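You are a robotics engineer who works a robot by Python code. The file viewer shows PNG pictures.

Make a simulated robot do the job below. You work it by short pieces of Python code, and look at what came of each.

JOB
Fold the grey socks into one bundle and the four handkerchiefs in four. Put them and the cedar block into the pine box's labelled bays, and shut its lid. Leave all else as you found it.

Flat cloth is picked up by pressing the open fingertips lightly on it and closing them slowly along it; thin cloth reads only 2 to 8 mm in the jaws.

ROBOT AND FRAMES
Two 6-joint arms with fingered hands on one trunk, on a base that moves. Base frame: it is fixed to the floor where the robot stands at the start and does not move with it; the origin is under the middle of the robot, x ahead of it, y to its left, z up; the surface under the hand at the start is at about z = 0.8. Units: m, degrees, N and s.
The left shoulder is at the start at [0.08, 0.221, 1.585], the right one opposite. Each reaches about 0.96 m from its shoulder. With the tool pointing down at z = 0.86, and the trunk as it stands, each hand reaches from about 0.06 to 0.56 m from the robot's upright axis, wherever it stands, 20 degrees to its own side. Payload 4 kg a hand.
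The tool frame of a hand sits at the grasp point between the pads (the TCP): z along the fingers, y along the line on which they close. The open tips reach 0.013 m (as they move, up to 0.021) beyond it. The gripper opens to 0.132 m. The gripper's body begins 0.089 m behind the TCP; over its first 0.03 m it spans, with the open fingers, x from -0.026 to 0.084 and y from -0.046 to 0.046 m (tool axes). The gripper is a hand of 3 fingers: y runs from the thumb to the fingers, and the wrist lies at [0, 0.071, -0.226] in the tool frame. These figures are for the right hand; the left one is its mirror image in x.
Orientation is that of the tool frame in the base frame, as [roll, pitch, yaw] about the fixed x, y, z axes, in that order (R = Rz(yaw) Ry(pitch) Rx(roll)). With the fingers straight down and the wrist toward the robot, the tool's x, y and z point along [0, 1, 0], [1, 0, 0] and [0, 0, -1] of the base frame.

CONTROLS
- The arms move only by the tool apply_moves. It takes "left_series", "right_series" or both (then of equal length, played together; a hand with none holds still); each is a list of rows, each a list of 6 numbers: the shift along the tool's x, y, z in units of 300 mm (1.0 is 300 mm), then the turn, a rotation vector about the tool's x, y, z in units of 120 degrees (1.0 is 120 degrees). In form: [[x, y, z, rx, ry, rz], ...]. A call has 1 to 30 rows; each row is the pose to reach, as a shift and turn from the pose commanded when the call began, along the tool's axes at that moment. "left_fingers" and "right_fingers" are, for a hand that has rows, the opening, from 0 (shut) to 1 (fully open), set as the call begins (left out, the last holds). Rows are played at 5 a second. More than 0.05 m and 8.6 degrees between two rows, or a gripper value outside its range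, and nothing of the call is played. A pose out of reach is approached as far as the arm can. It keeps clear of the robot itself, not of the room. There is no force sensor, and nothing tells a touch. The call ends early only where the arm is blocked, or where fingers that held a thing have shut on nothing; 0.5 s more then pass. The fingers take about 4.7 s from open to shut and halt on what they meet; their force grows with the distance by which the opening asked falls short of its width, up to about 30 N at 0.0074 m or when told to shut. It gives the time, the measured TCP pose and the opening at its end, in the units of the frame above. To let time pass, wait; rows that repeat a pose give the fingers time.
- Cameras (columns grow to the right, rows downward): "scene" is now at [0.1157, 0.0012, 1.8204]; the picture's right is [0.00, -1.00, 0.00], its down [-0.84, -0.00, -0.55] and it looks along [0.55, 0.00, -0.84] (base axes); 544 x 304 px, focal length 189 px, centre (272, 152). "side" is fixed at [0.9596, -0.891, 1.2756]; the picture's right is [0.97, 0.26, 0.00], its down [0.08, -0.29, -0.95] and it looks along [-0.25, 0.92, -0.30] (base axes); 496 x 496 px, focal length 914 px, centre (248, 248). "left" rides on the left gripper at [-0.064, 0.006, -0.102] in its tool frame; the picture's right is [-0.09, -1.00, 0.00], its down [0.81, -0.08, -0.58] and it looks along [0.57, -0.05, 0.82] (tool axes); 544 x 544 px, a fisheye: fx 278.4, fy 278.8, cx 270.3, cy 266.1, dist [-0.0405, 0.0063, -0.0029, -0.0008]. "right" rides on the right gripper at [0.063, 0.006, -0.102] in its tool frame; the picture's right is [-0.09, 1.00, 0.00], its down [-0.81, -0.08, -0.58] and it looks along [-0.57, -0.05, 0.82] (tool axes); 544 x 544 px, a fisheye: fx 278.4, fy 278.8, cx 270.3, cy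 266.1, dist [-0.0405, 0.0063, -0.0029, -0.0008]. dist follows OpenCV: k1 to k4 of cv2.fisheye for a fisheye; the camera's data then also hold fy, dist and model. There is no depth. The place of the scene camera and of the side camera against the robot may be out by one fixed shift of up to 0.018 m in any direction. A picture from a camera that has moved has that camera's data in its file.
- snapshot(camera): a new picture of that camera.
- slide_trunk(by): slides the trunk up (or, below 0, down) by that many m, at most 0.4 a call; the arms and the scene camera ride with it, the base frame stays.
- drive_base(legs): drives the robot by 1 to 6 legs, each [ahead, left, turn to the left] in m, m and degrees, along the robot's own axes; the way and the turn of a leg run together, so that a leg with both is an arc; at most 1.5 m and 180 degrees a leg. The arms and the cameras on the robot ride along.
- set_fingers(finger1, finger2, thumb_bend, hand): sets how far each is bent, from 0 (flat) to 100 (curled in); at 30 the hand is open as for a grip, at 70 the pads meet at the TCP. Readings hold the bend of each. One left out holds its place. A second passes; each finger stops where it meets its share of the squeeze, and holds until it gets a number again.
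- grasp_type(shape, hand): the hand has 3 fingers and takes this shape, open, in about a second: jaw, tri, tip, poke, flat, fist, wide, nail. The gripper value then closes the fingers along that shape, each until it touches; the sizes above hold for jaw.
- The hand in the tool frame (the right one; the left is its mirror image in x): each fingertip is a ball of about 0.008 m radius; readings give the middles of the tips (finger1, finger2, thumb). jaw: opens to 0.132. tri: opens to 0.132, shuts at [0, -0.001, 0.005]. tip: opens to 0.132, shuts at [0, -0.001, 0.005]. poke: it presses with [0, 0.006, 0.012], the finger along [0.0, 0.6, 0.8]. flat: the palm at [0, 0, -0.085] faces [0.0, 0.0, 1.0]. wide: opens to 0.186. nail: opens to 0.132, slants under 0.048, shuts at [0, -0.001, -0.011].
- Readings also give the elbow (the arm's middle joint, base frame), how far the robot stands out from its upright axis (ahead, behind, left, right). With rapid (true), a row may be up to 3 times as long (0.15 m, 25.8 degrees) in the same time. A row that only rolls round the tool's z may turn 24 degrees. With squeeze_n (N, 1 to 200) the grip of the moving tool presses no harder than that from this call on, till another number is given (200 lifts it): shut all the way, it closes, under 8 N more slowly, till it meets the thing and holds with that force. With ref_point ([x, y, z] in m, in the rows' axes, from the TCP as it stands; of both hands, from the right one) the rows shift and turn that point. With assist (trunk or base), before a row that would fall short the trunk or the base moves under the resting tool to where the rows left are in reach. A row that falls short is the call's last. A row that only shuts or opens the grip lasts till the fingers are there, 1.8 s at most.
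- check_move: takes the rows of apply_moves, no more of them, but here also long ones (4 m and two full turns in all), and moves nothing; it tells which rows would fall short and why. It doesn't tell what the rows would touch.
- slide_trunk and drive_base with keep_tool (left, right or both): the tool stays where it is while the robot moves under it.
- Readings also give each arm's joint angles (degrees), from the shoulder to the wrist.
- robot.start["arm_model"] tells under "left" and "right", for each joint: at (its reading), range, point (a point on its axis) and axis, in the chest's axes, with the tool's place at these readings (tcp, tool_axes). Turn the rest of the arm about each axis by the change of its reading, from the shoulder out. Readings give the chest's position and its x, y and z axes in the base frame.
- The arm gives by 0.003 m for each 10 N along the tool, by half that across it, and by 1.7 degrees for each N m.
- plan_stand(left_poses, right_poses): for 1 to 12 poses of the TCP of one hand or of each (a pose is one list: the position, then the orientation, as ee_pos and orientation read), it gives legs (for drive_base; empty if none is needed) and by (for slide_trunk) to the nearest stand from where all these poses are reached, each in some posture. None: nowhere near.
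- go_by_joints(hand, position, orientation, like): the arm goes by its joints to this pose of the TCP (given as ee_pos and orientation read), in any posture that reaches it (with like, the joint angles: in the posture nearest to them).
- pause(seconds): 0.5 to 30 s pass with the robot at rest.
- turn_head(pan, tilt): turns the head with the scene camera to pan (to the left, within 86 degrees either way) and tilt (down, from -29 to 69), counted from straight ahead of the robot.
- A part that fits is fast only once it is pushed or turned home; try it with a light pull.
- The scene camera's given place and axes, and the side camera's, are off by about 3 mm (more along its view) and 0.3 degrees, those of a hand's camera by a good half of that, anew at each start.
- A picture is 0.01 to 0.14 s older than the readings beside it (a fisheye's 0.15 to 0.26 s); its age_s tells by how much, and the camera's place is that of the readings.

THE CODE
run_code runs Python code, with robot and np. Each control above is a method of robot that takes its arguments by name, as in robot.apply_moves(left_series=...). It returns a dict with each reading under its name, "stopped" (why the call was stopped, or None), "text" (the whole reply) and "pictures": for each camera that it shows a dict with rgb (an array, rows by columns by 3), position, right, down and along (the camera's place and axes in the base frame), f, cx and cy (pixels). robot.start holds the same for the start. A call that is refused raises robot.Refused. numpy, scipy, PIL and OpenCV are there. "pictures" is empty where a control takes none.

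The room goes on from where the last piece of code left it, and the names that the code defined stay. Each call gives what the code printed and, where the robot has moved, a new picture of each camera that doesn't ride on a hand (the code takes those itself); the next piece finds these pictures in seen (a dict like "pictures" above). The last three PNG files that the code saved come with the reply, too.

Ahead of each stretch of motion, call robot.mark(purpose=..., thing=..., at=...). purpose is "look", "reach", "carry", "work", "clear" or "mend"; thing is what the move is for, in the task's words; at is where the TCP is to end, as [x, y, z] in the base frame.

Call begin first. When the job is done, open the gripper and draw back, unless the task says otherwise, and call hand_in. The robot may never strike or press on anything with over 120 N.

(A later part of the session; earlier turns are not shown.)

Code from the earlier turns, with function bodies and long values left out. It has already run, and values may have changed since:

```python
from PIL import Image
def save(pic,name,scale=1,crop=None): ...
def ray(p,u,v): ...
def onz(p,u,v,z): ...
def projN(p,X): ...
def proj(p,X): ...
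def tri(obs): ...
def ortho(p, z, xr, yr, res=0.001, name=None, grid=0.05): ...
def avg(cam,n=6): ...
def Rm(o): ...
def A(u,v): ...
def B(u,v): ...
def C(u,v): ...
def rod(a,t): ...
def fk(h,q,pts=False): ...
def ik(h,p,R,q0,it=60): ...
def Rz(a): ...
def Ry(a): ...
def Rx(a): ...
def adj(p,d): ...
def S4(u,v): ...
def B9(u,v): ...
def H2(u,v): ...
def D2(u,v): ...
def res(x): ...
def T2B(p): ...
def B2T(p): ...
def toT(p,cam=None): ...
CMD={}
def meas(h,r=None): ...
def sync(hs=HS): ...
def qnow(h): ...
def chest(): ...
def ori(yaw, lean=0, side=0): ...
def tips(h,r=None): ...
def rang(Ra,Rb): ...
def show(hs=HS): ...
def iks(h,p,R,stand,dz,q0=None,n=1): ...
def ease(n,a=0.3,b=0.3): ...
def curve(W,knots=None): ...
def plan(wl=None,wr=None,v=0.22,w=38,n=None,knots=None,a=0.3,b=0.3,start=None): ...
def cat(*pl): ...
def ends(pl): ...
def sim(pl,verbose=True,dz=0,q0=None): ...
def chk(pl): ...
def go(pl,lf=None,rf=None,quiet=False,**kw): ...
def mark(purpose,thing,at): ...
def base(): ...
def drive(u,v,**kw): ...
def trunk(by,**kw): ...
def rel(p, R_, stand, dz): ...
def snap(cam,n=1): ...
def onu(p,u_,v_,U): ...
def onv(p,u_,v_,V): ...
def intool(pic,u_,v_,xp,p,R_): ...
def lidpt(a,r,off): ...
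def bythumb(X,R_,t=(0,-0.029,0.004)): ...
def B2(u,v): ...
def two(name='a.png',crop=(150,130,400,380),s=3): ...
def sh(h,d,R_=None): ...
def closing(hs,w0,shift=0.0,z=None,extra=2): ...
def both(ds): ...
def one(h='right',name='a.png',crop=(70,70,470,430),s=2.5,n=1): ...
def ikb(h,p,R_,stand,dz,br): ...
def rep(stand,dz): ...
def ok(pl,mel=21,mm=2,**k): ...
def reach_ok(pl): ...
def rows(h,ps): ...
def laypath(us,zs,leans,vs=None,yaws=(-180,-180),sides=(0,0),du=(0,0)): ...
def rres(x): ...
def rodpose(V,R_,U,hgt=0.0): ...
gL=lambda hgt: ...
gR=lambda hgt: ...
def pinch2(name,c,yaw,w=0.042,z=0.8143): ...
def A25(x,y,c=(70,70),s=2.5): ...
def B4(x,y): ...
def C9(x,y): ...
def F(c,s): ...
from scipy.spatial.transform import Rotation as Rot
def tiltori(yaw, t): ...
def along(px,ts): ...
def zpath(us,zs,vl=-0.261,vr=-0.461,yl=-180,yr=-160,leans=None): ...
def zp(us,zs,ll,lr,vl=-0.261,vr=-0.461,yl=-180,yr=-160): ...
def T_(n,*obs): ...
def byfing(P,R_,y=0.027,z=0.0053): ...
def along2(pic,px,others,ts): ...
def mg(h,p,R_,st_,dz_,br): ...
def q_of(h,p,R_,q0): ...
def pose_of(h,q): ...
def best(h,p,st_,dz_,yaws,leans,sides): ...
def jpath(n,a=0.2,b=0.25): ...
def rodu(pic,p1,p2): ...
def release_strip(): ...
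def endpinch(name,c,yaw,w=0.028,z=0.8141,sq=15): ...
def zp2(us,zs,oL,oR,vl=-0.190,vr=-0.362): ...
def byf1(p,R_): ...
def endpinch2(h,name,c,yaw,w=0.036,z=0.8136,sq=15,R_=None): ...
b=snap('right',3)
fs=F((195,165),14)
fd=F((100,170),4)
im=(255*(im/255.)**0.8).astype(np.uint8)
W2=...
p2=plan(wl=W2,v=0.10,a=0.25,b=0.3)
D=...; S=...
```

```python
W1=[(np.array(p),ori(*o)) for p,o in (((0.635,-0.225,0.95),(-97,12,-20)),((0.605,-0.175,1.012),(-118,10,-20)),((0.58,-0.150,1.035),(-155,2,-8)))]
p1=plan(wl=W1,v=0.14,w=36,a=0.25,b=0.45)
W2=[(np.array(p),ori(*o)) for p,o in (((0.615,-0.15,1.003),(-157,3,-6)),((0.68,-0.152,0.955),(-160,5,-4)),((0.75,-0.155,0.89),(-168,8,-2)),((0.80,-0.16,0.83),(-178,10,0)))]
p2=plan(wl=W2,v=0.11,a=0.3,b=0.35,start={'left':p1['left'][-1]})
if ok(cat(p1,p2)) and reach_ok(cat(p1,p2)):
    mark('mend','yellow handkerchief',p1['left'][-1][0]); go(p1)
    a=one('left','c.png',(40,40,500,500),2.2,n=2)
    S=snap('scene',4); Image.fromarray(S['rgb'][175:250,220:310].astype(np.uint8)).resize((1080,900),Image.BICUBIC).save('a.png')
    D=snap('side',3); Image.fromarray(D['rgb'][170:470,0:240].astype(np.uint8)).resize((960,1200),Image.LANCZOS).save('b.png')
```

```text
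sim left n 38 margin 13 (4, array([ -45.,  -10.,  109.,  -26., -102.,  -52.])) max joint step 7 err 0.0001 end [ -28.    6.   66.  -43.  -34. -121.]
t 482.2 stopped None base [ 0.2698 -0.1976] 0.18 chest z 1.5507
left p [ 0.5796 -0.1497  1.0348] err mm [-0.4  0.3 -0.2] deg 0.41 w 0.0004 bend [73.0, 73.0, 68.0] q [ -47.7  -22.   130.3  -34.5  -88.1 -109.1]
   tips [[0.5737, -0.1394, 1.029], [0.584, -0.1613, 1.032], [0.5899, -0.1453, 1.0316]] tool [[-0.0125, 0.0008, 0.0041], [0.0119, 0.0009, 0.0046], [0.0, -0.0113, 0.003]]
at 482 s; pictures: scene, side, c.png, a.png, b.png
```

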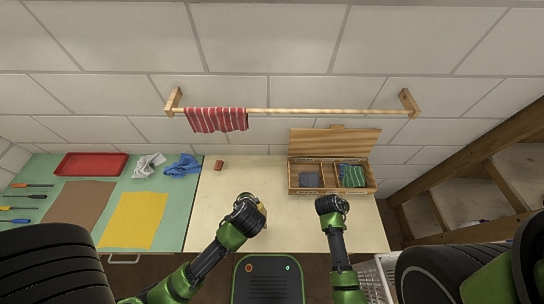

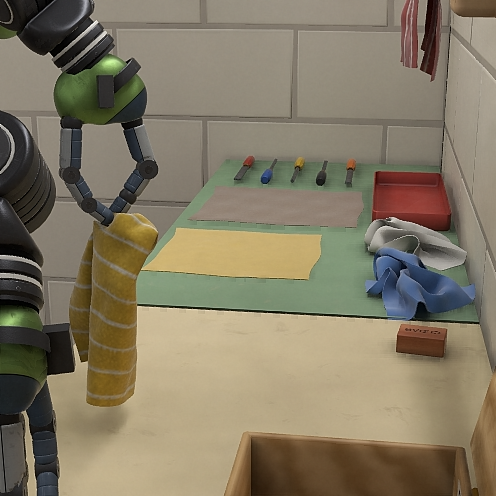

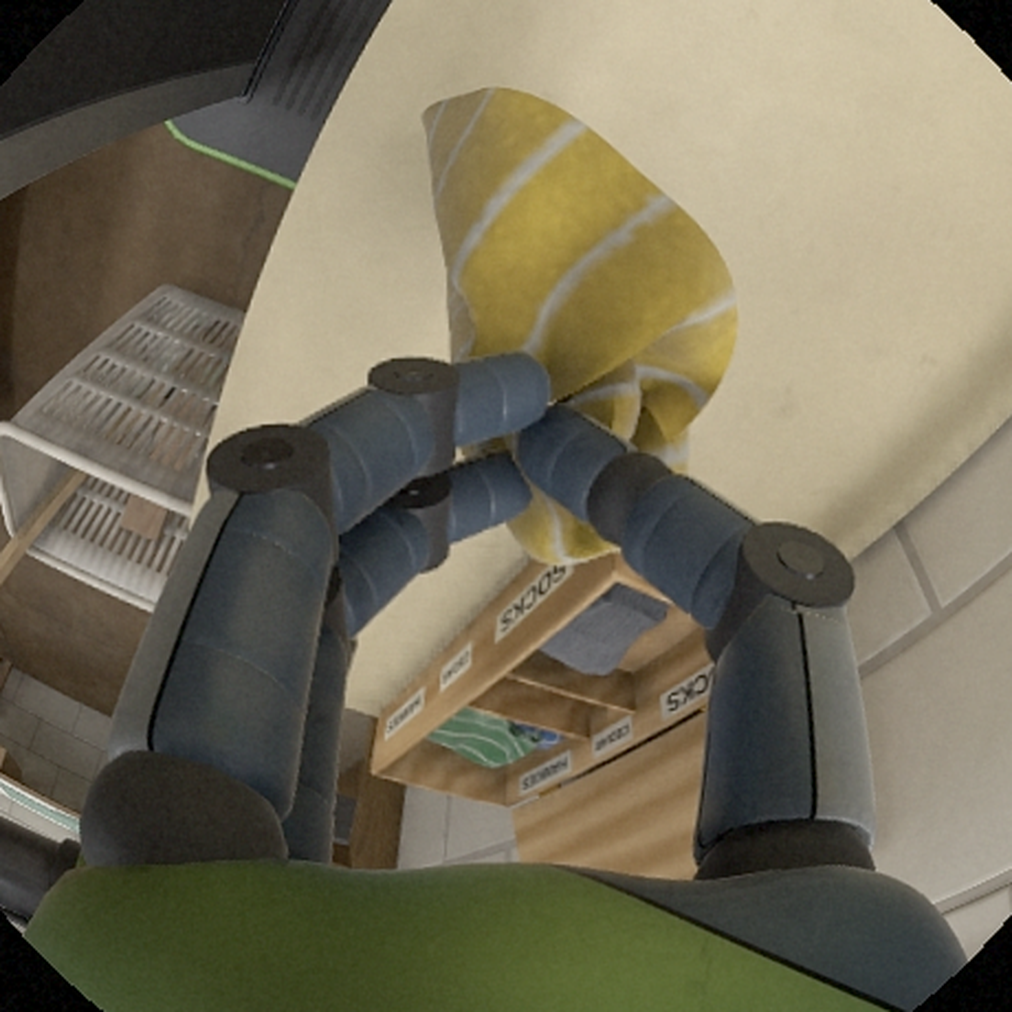

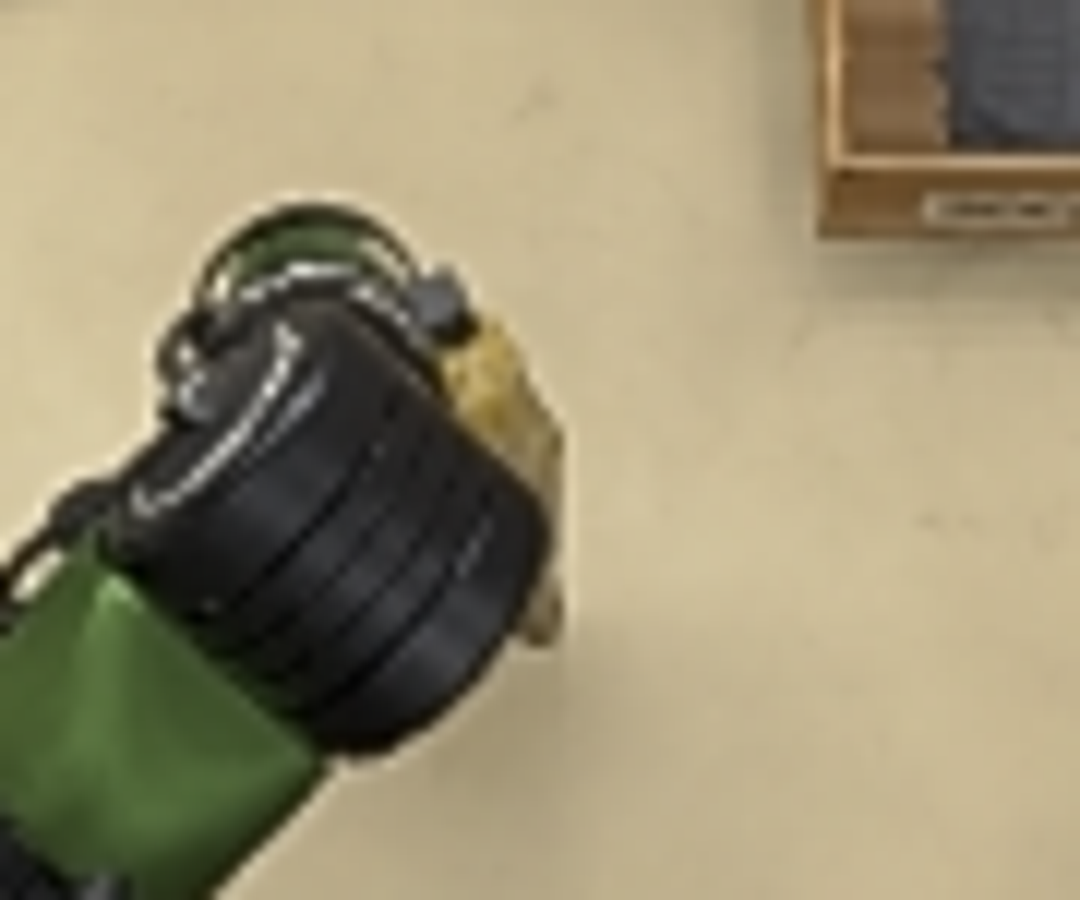

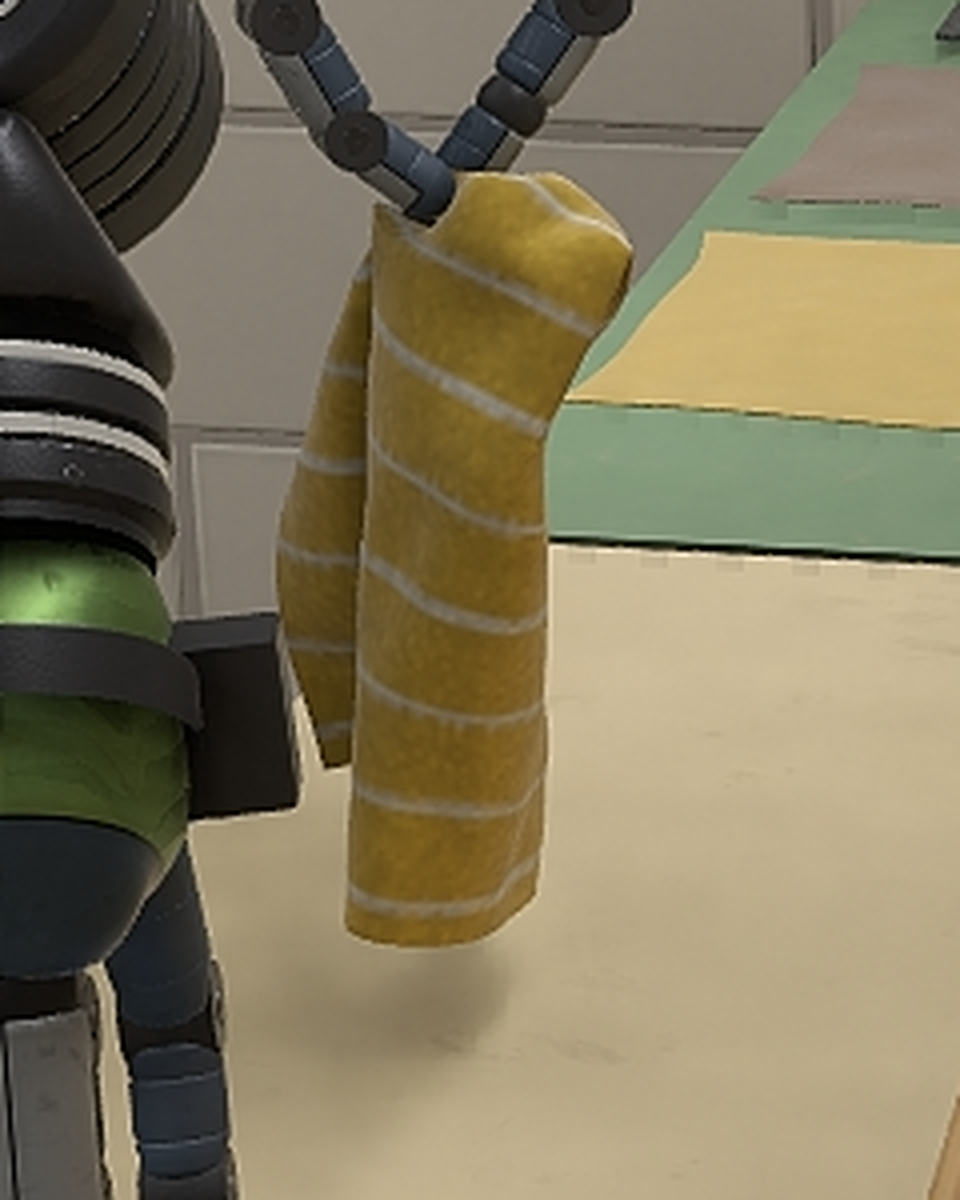

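```python
W2=[(np.array(p),ori(*o)) for p,o in (((0.612,-0.15,1.0),(-157,3,-6)),((0.675,-0.15,0.95),(-162,5,-4)),((0.745,-0.15,0.885),(-170,8,-2)),((0.80,-0.15,0.845),(-178,10,0)),((0.825,-0.15,0.832),(-180,10,0)))]
p2=plan(wl=W2,v=0.12,a=0.25,b=0.3)
if ok(p2) and reach_ok(p2):
    mark('mend','yellow handkerchief',p2['left'][-1][0]); go(p2)
    a=one('left','c.png',(20,20,520,500),2.0,n=2)
    S=snap('scene',3); ortho(S,0.803,(0.52,0.90),(-0.36,0.04),res=0.0005,name='a.png')
    D=snap('side',3); Image.fromarray(D['rgb'][320:496,120:420].astype(np.uint8)).resize((1200,704),Image.LANCZOS).save('b.png')
```

```text
sim left n 17 margin 18 (0, array([ -46.,  -21.,  129.,  -34.,  -87., -111.])) max joint step 6 err 0.0000 end [ -25.    9.   63.  -40.  -30. -128.]
t 486.2 stopped None base [ 0.2698 -0.1976] 0.18 chest z 1.5507
left p [ 0.8248 -0.1487  0.832 ] err mm [-0.2  1.3 -0. ] deg 0.23 w 0.0004 bend [73.0, 73.0, 68.0] q [ -25.2    8.    63.9  -39.6  -31.  -127.7]
   tips [[0.8246, -0.1362, 0.8278], [0.8247, -0.1606, 0.8273], [0.8354, -0.1487, 0.8316]] tool [[-0.0125, 0.0008, 0.0041], [0.0119, 0.0009, 0.0046], [0.0001, -0.0104, 0.0022]]
at 486 s; pictures: scene, side, c.png, a.png, b.png
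```

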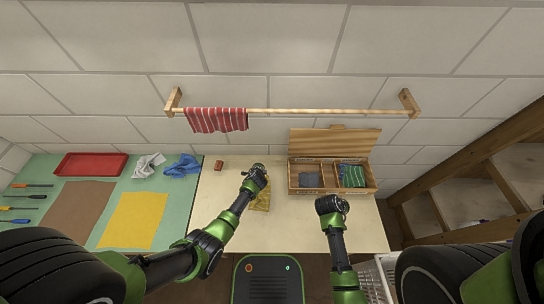

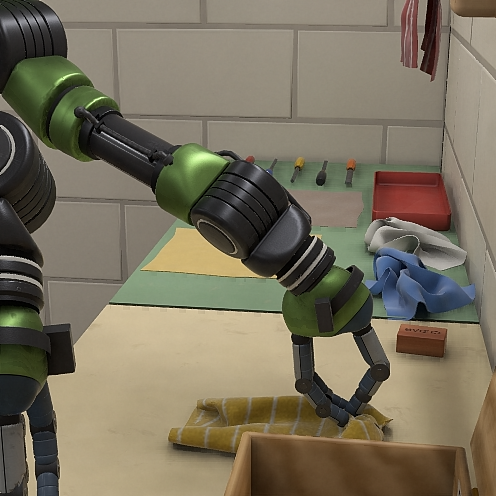

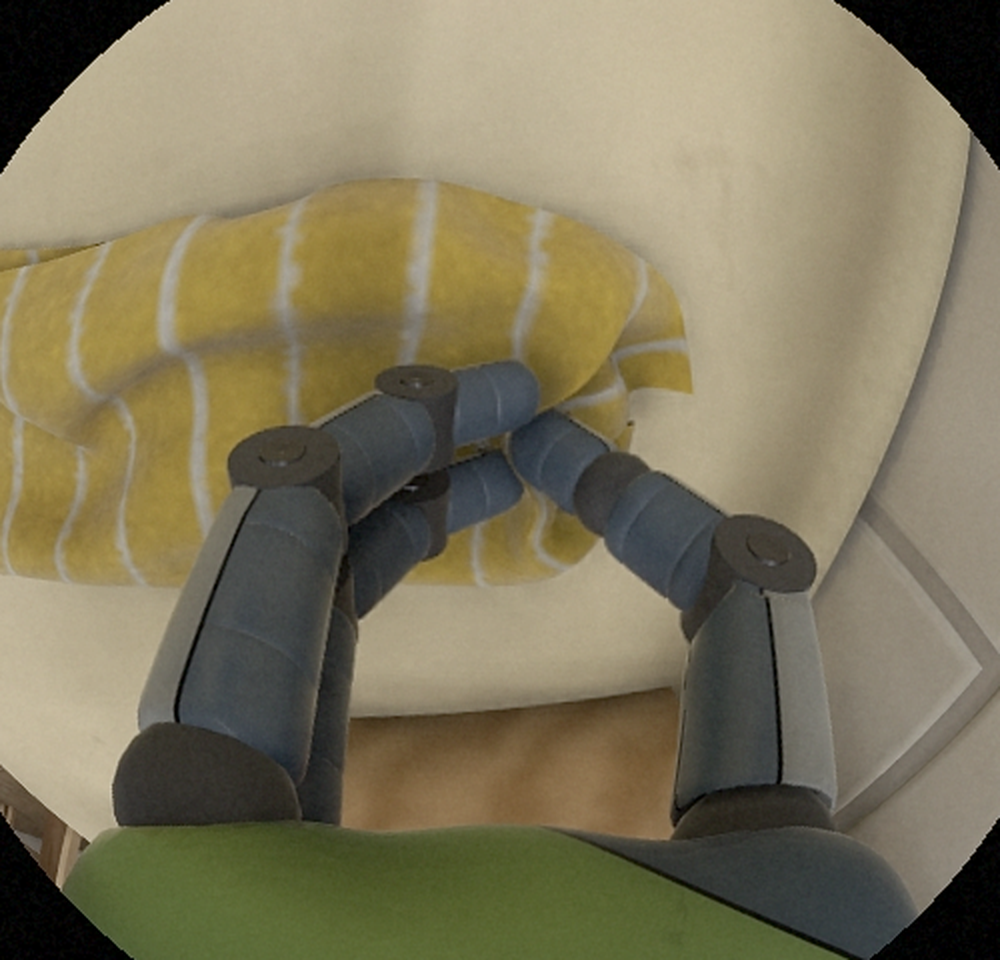

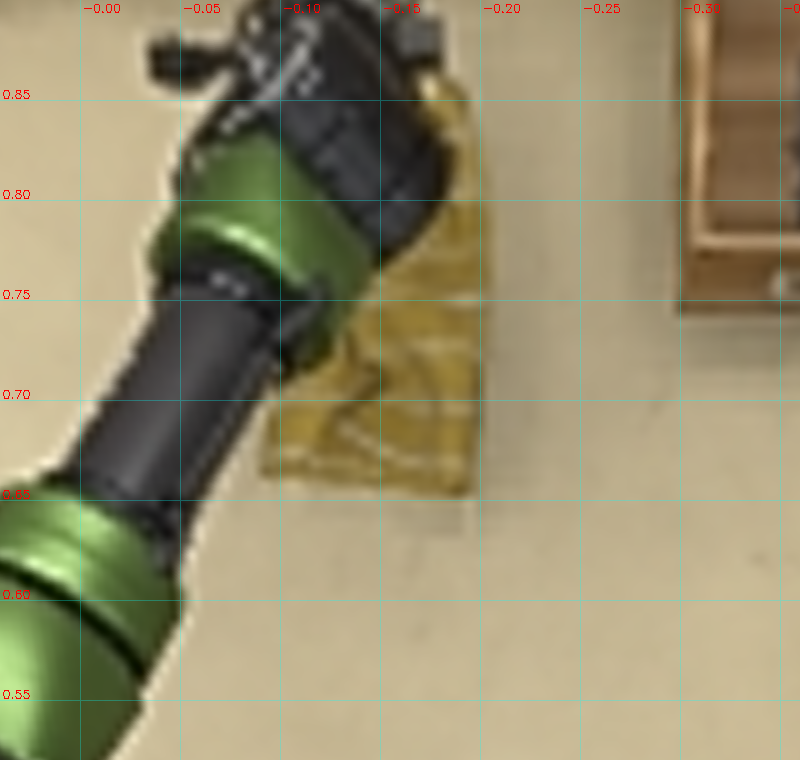

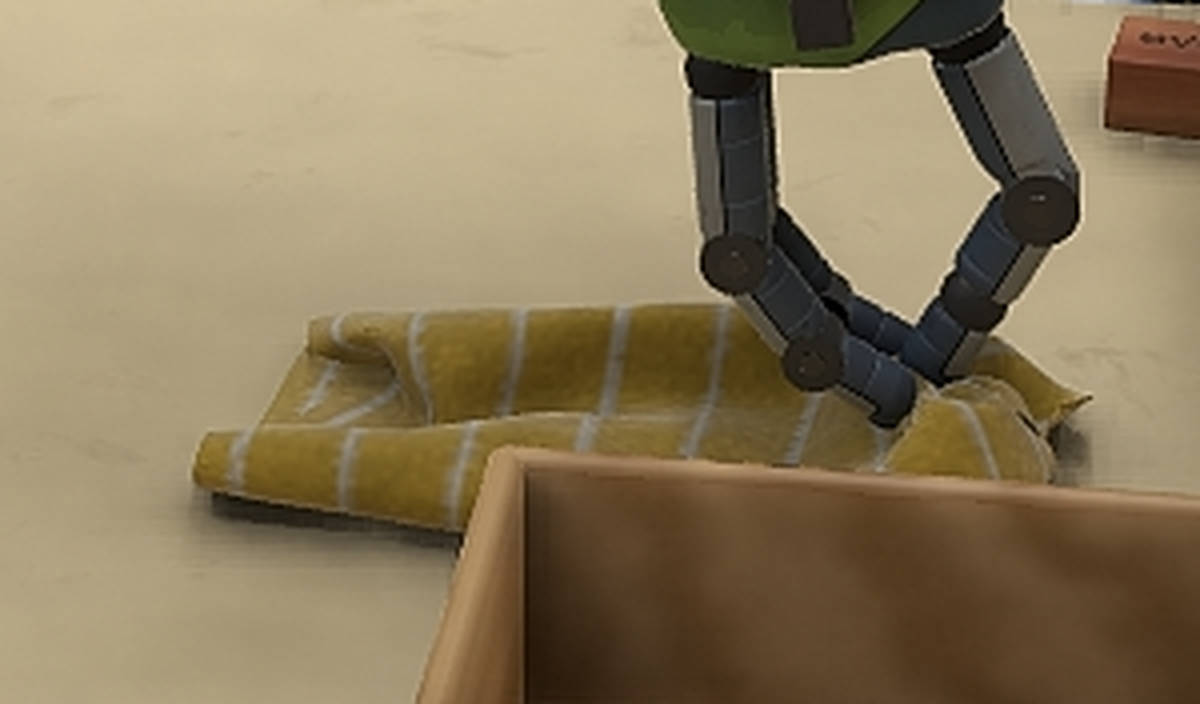

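```python
p0,R0=CMD['left']
p1={'left':[(p0+np.array([0.0008*i,0,0.0004*i]),R0) for i in range(1,7)]}
p2=plan(wl=[(np.array([0.822,-0.148,0.868]),ori(-180,10,0)),(np.array([0.74,-0.135,0.90]),ori(-180,6,0)),(np.array([0.70,-0.125,0.90]),ori(-180,3,0))],v=0.14,start={'left':p1['left'][-1]},a=0.2)
pl=cat(p1,p2)
if ok(pl) and reach_ok(pl):
    mark('clear','yellow handkerchief',pl['left'][-1][0]); go(pl,lf=0.034)
    a=one('left','c.png',(20,20,520,500),2.0,n=2)
    S=snap('scene',3); ortho(S,0.803,(0.58,0.94),(-0.32,0.02),res=0.0005,name='a.png')
    D=snap('side',3); Image.fromarray(D['rgb'][320:496,120:420].astype(np.uint8)).resize((1200,704),Image.LANCZOS).save('b.png')
```

```text
sim left n 15 margin 30 (14, array([ -29.,  -11.,   98.,  -25.,  -51., -142.])) max joint step 6 err 0.0000 end [ -29.  -11.   98.  -25.  -51. -142.]
t 490.4 stopped None base [ 0.2698 -0.1976] 0.18 chest z 1.5507
left p [ 0.7001 -0.1241  0.9002] err mm [0.1 0.9 0.2] deg 0.28 w 0.0352 bend [60.0, 60.0, 59.0] q [ -28.9  -11.2   98.6  -25.5  -50.9 -141.2]
   tips [[0.6755, -0.1115, 0.8937], [0.676, -0.1358, 0.8941], [0.7268, -0.1243, 0.8976]] tool [[-0.0127, 0.0249, 0.0051], [0.0116, 0.0244, 0.0047], [0.0003, -0.0265, 0.0041]]
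at 490 s; pictures: scene, side, c.png, a.png, b.png
```

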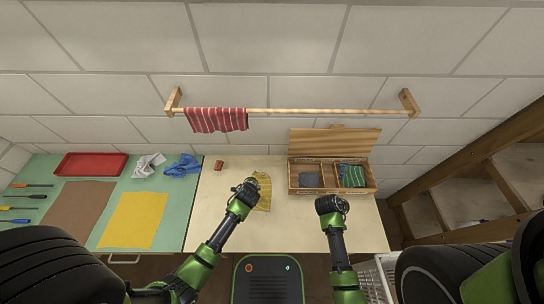

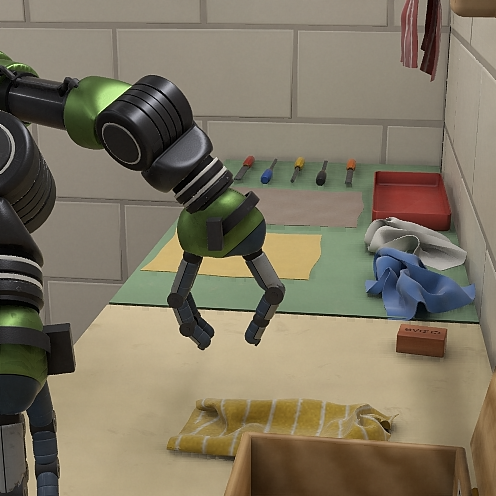

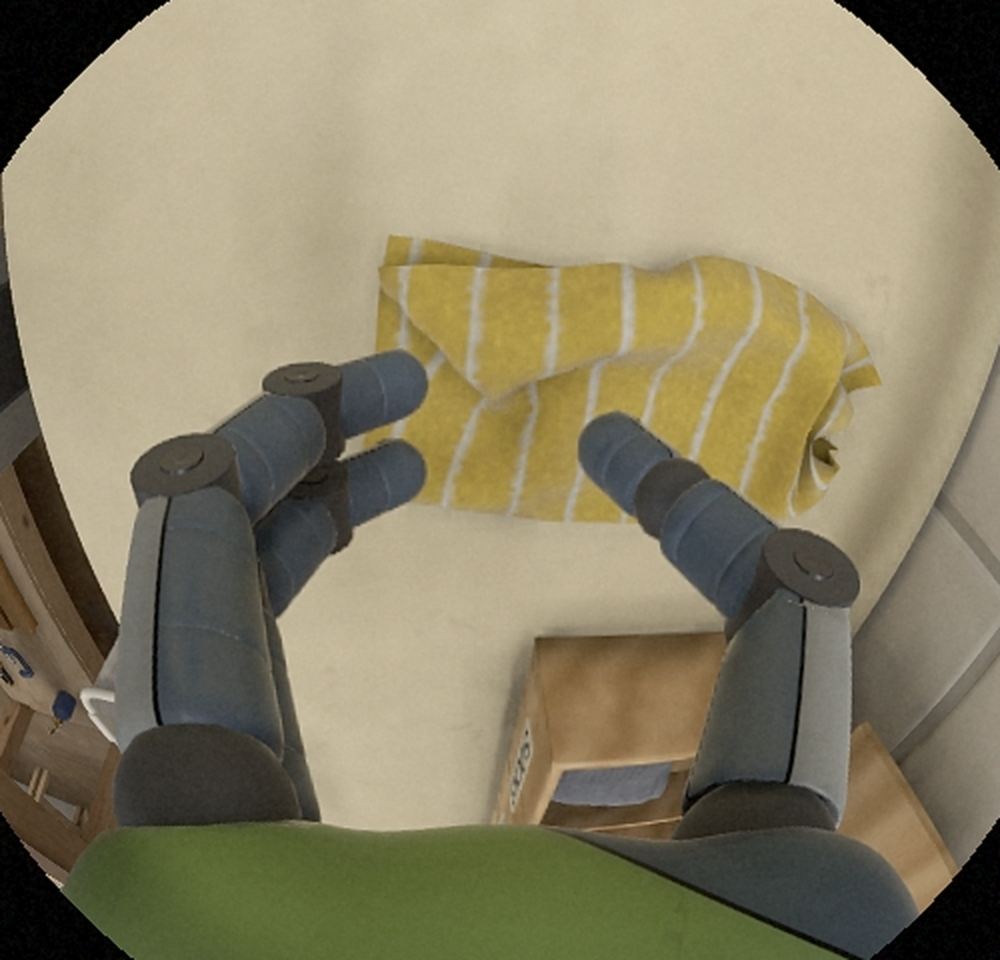

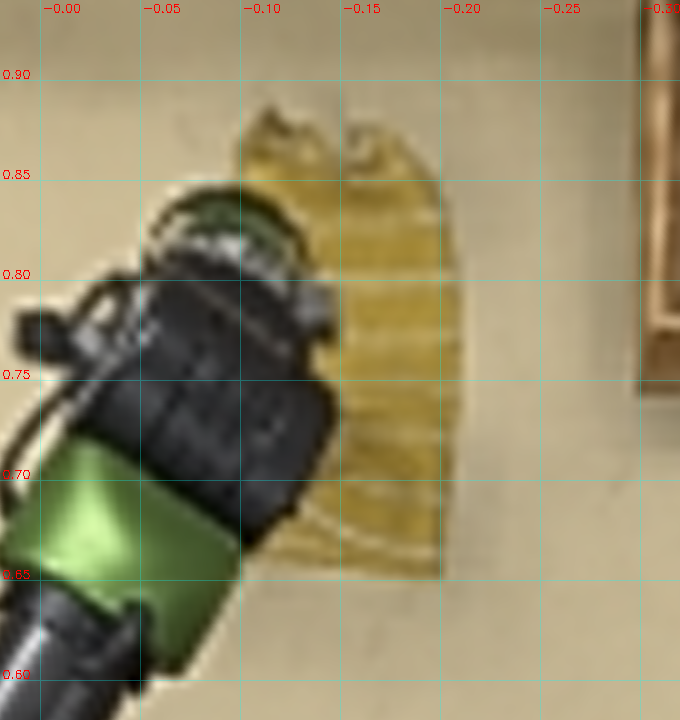

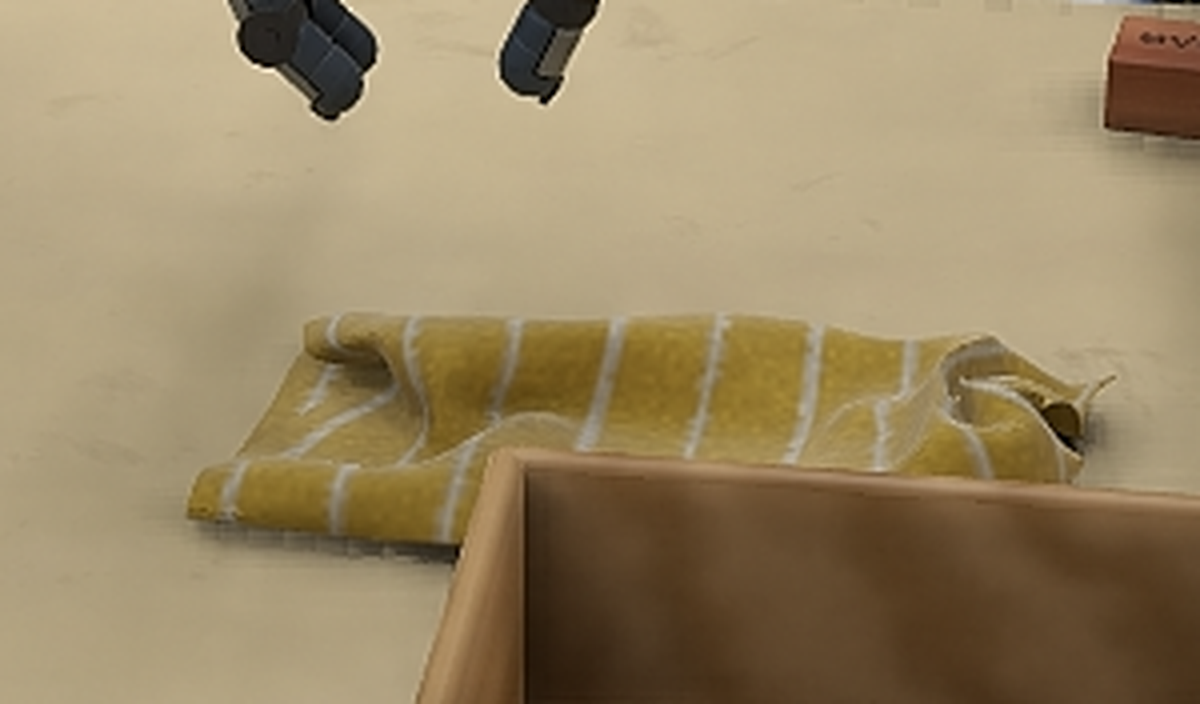

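```python
a=snap('left',4); im=ortho(a,0.804,(0.60,0.92),(-0.24,-0.04),res=0.0003,name='a.png',grid=0.02)
f=F((20,20),2.0)
for xy in ((388,236),(379,268),(377,340),(364,446),(490,405)): print(xy,onz(a,*f(*xy),0.804).round(4))
```

```text
(388, 236) [ 0.6615 -0.0923  0.804 ]
(379, 268) [ 0.6587 -0.1044  0.804 ]
(377, 340) [ 0.6585 -0.1326  0.804 ]
(364, 446) [ 0.6526 -0.1794  0.804 ]
(490, 405) [ 0.7034 -0.1577  0.804 ]
at 490 s; pictures: a.png
```

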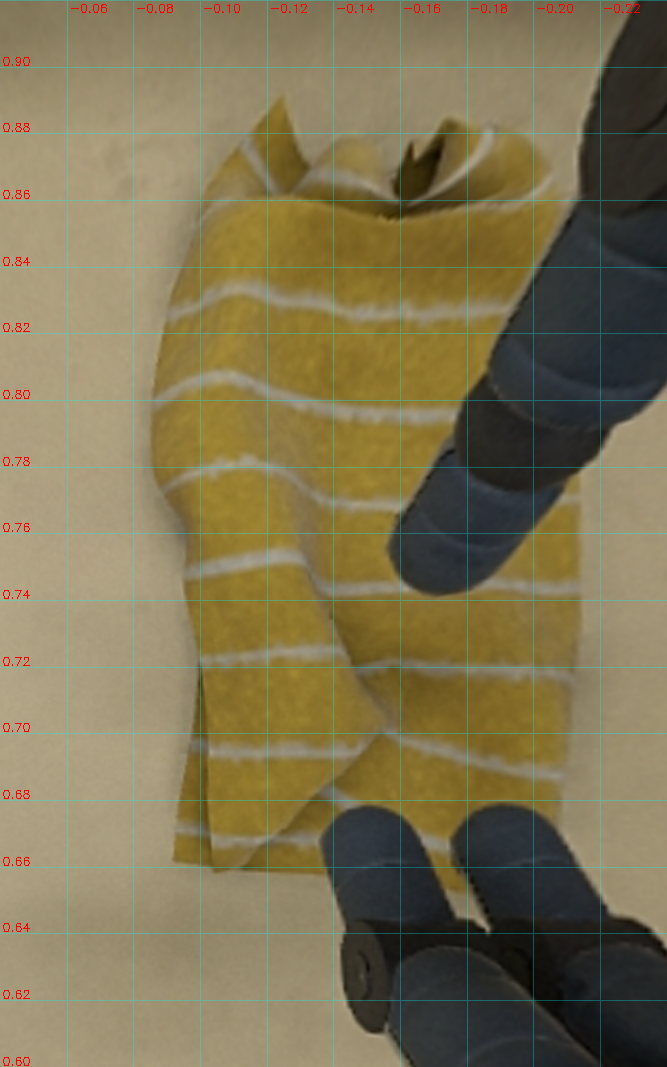

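```python
def edgepinch(h,name,e,yaw,w=0.032,z=0.8128,out=0.009,tilt=2.5,sq=15):
    # e: point on the edge; fingers stand outside it, thumb inside
    R_=ori(yaw)@Rot.from_euler('x',tilt,degrees=True).as_matrix()
    if R_[2,1]>0: R_=ori(yaw)@Rot.from_euler('x',-tilt,degrees=True).as_matrix()
    d=np.array([np.cos(np.radians(yaw)),np.sin(np.radians(yaw))])
    c=np.array(e)+d*(out-(w/2+0.008))
    pl=plan(**{('wl' if h=='left' else 'wr'):[(np.array([c[0],c[1],0.845]),R_),(np.array([c[0],c[1],z]),R_)]},v=0.10,b=0.6)
    if not (ok(pl) and reach_ok(pl)): return False
    k='lf' if h=='left' else 'rf'
    mark('reach',name,pl[h][-1][0]); go(pl,quiet=True,**{k:w})
    gv=meas(h)[0][2]-CMD[h][0][2]; print('give',gv); show([h])
    one(h,'a.png',(100,90,440,400),2.8,n=2); return gv
edgepinch('left','yellow handkerchief',(0.656,-0.152),-185)
D=snap('side',3); Image.fromarray(D['rgb'][340:480,130:330].astype(np.uint8)).resize((1200,840),Image.LANCZOS).save('b.png')
```

```text
sim left n 8 margin 30 (0, array([ -29.,  -11.,   97.,  -25.,  -50., -142.])) max joint step 3 err 0.0001 end [ -35.   -9.   81.  -32.  -38. -131.]
give 0.0024999999999999467
t 492.5 stopped None base [ 0.2698 -0.1976] 0.18 chest z 1.5508
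left p [ 0.6711 -0.1523  0.8153] err mm [0.1 1.  2.5] deg 0.35 w 0.0315 bend [61.0, 61.0, 61.0] q [ -35.1   -9.    81.9  -32.7  -39.4 -130.5]
   tips [[0.6487, -0.1382, 0.8101], [0.6472, -0.1623, 0.8094], [0.6963, -0.1542, 0.8133]] tool [[-0.0122, 0.0237, 0.0042], [0.012, 0.0232, 0.0048], [-0.0002, -0.0252, 0.0031]]
at 493 s; pictures: scene, side, a.png, b.png
```

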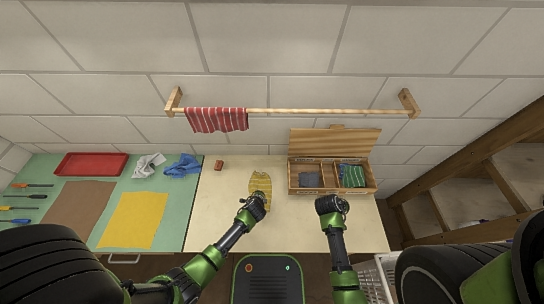

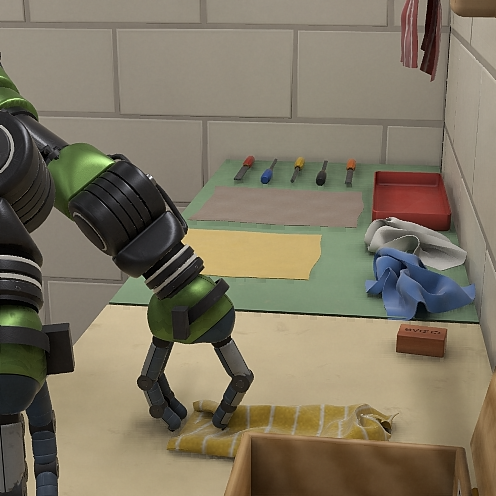

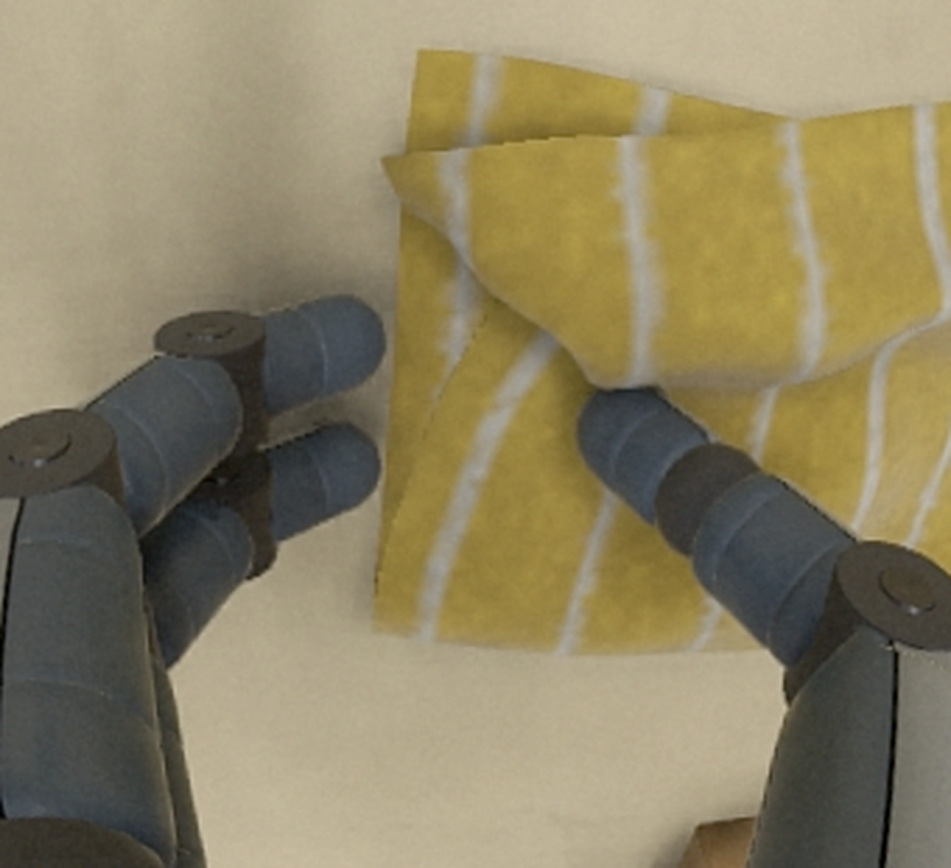

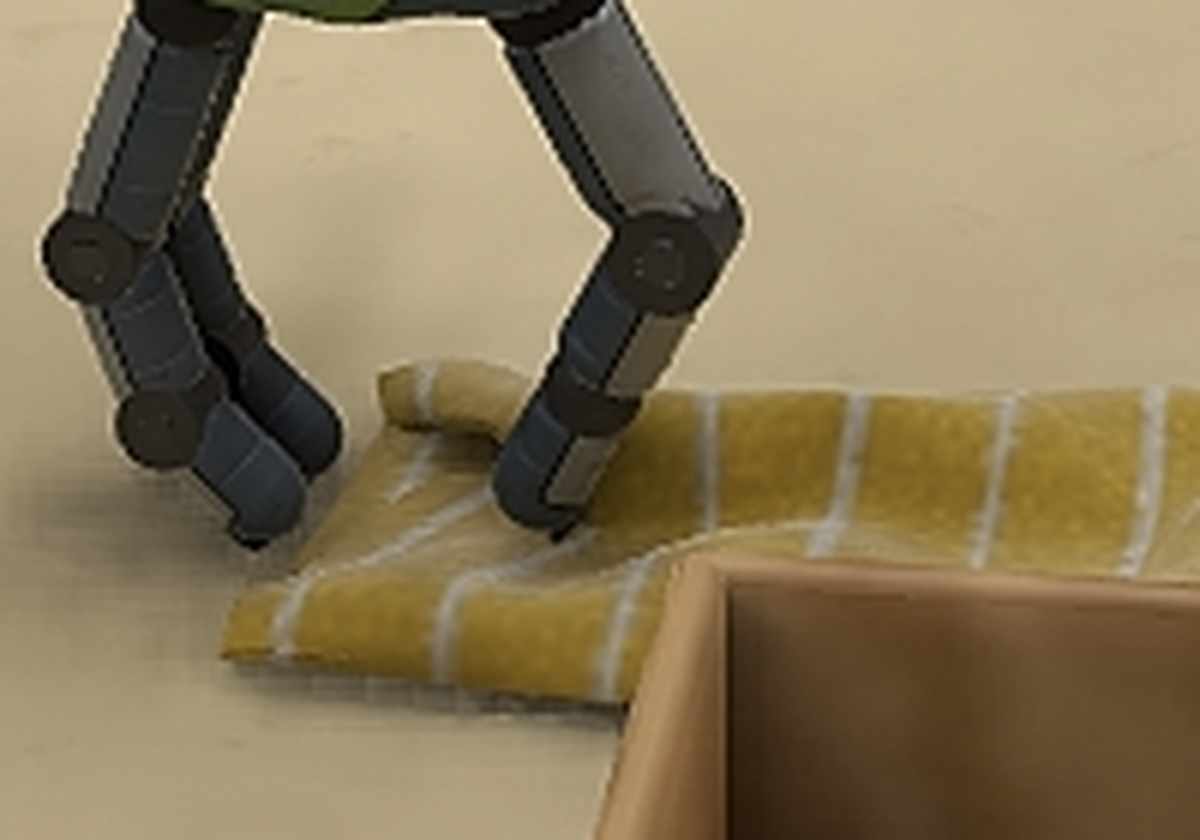

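```python
mark('work','yellow handkerchief',CMD['left'][0]); go(closing(['left'],0.032,-0.010,extra=1),lf=0,squeeze_n=15)
a=one('left','a.png',(100,90,440,400),2.8,n=2)
D=snap('side',3); Image.fromarray(D['rgb'][340:480,130:330].astype(np.uint8)).resize((1200,840),Image.LANCZOS).save('b.png')
```

```text
t 494.5 stopped None base [ 0.2698 -0.1976] 0.18 chest z 1.5507
left p [ 0.6814 -0.1527  0.8161] err mm [0.5 1.5 2.9] deg 0.33 w 0.0 bend [70.0, 71.0, 70.0] q [ -34.1   -7.9   81.   -32.1  -38.9 -131.7]
   tips [[0.6744, -0.1397, 0.8096], [0.6765, -0.1636, 0.8099], [0.6892, -0.153, 0.8113]] tool [[-0.0124, 0.0084, 0.0062], [0.0113, 0.0043, 0.006], [-0.0004, -0.0075, 0.0052]]
at 495 s; pictures: scene, side, a.png, b.png
```

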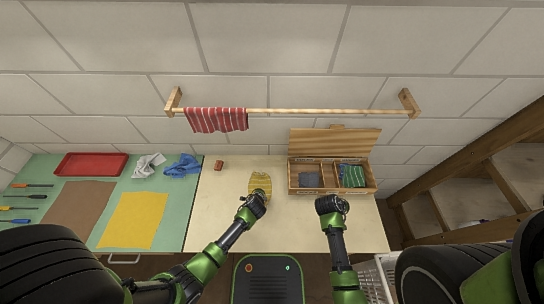

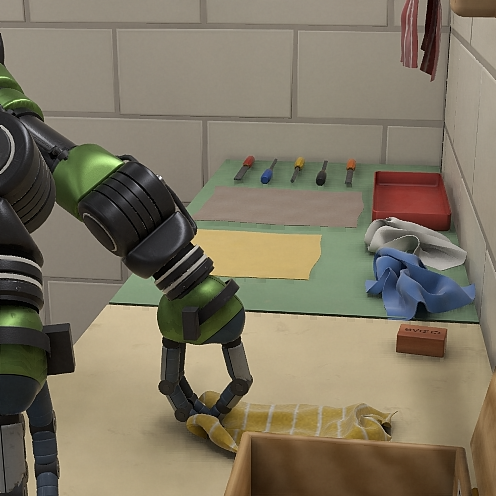

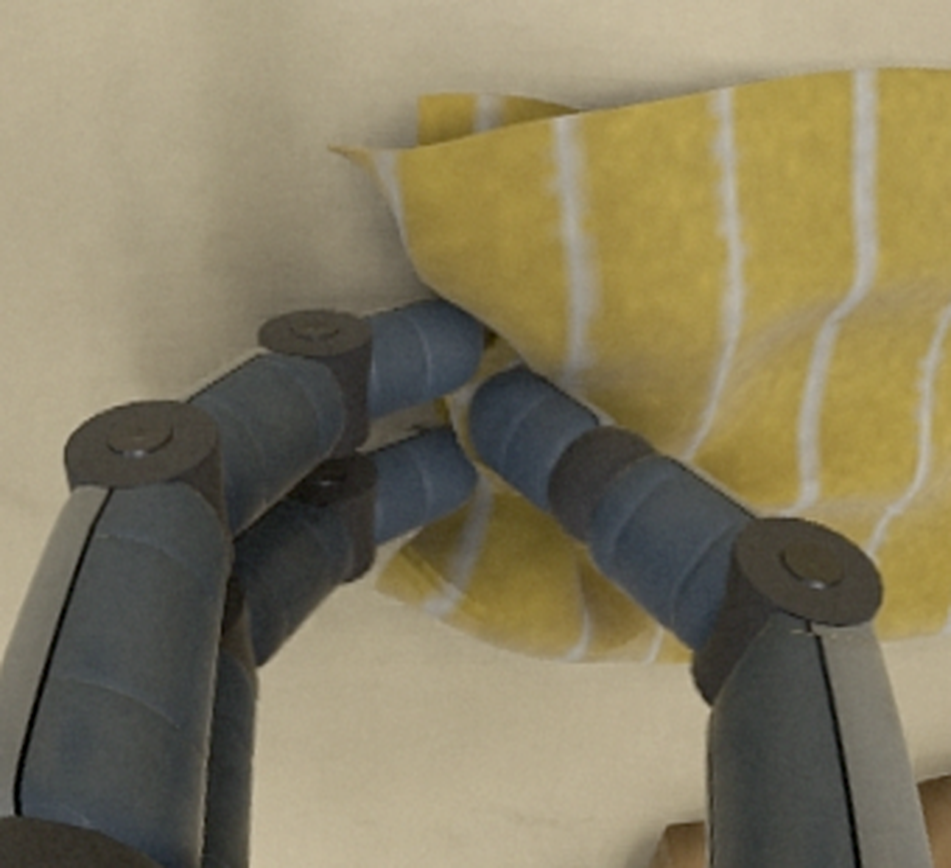

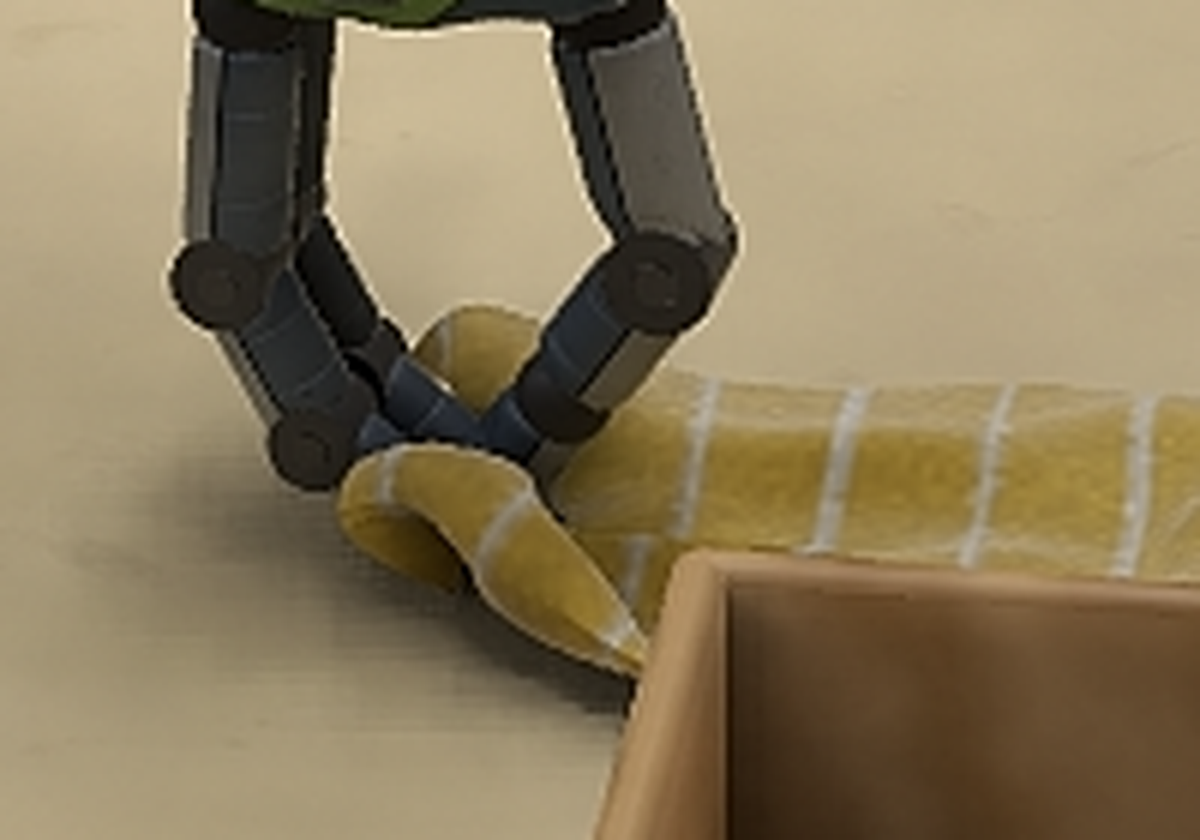

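```python
wl=[(np.array(p),ori(*o)) for p,o in (((0.692,-0.154,0.842),(-185,3,0)),((0.722,-0.155,0.877),(-184,3,0)),((0.752,-0.156,0.892),(-183,3,0)))]
pl=plan(wl=wl,v=0.08,a=0.3,b=0.3)
if ok(pl) and reach_ok(pl):
    mark('work','yellow handkerchief',pl['left'][-1][0]); go(pl)
    a=one('left','a.png',(70,70,470,430),2.4,n=2)
    D=snap('side',3); Image.fromarray(D['rgb'][320:480,160:400].astype(np.uint8)).resize((1200,800),Image.LANCZOS).save('b.png')
```

```text
sim left n 10 margin 27 (9, array([ -28.,   -1.,   87.,  -23.,  -48., -145.])) max joint step 2 err 0.0001 end [ -28.   -1.   87.  -23.  -48. -145.]
t 497.5 stopped None base [ 0.2698 -0.1976] 0.18 chest z 1.5507
left p [ 0.7523 -0.1546  0.8922] err mm [0.3 1.4 0.2] deg 0.19 w 0.0 bend [71.0, 71.0, 70.0] q [ -28.7   -2.1   88.3  -23.6  -48.6 -144.7]
   tips [[0.7484, -0.1415, 0.8866], [0.7462, -0.1659, 0.887], [0.7578, -0.1557, 0.8885]] tool [[-0.0129, 0.0048, 0.0054], [0.0116, 0.0058, 0.0048], [0.0008, -0.0054, 0.004]]
at 498 s; pictures: scene, side, a.png, b.png
```

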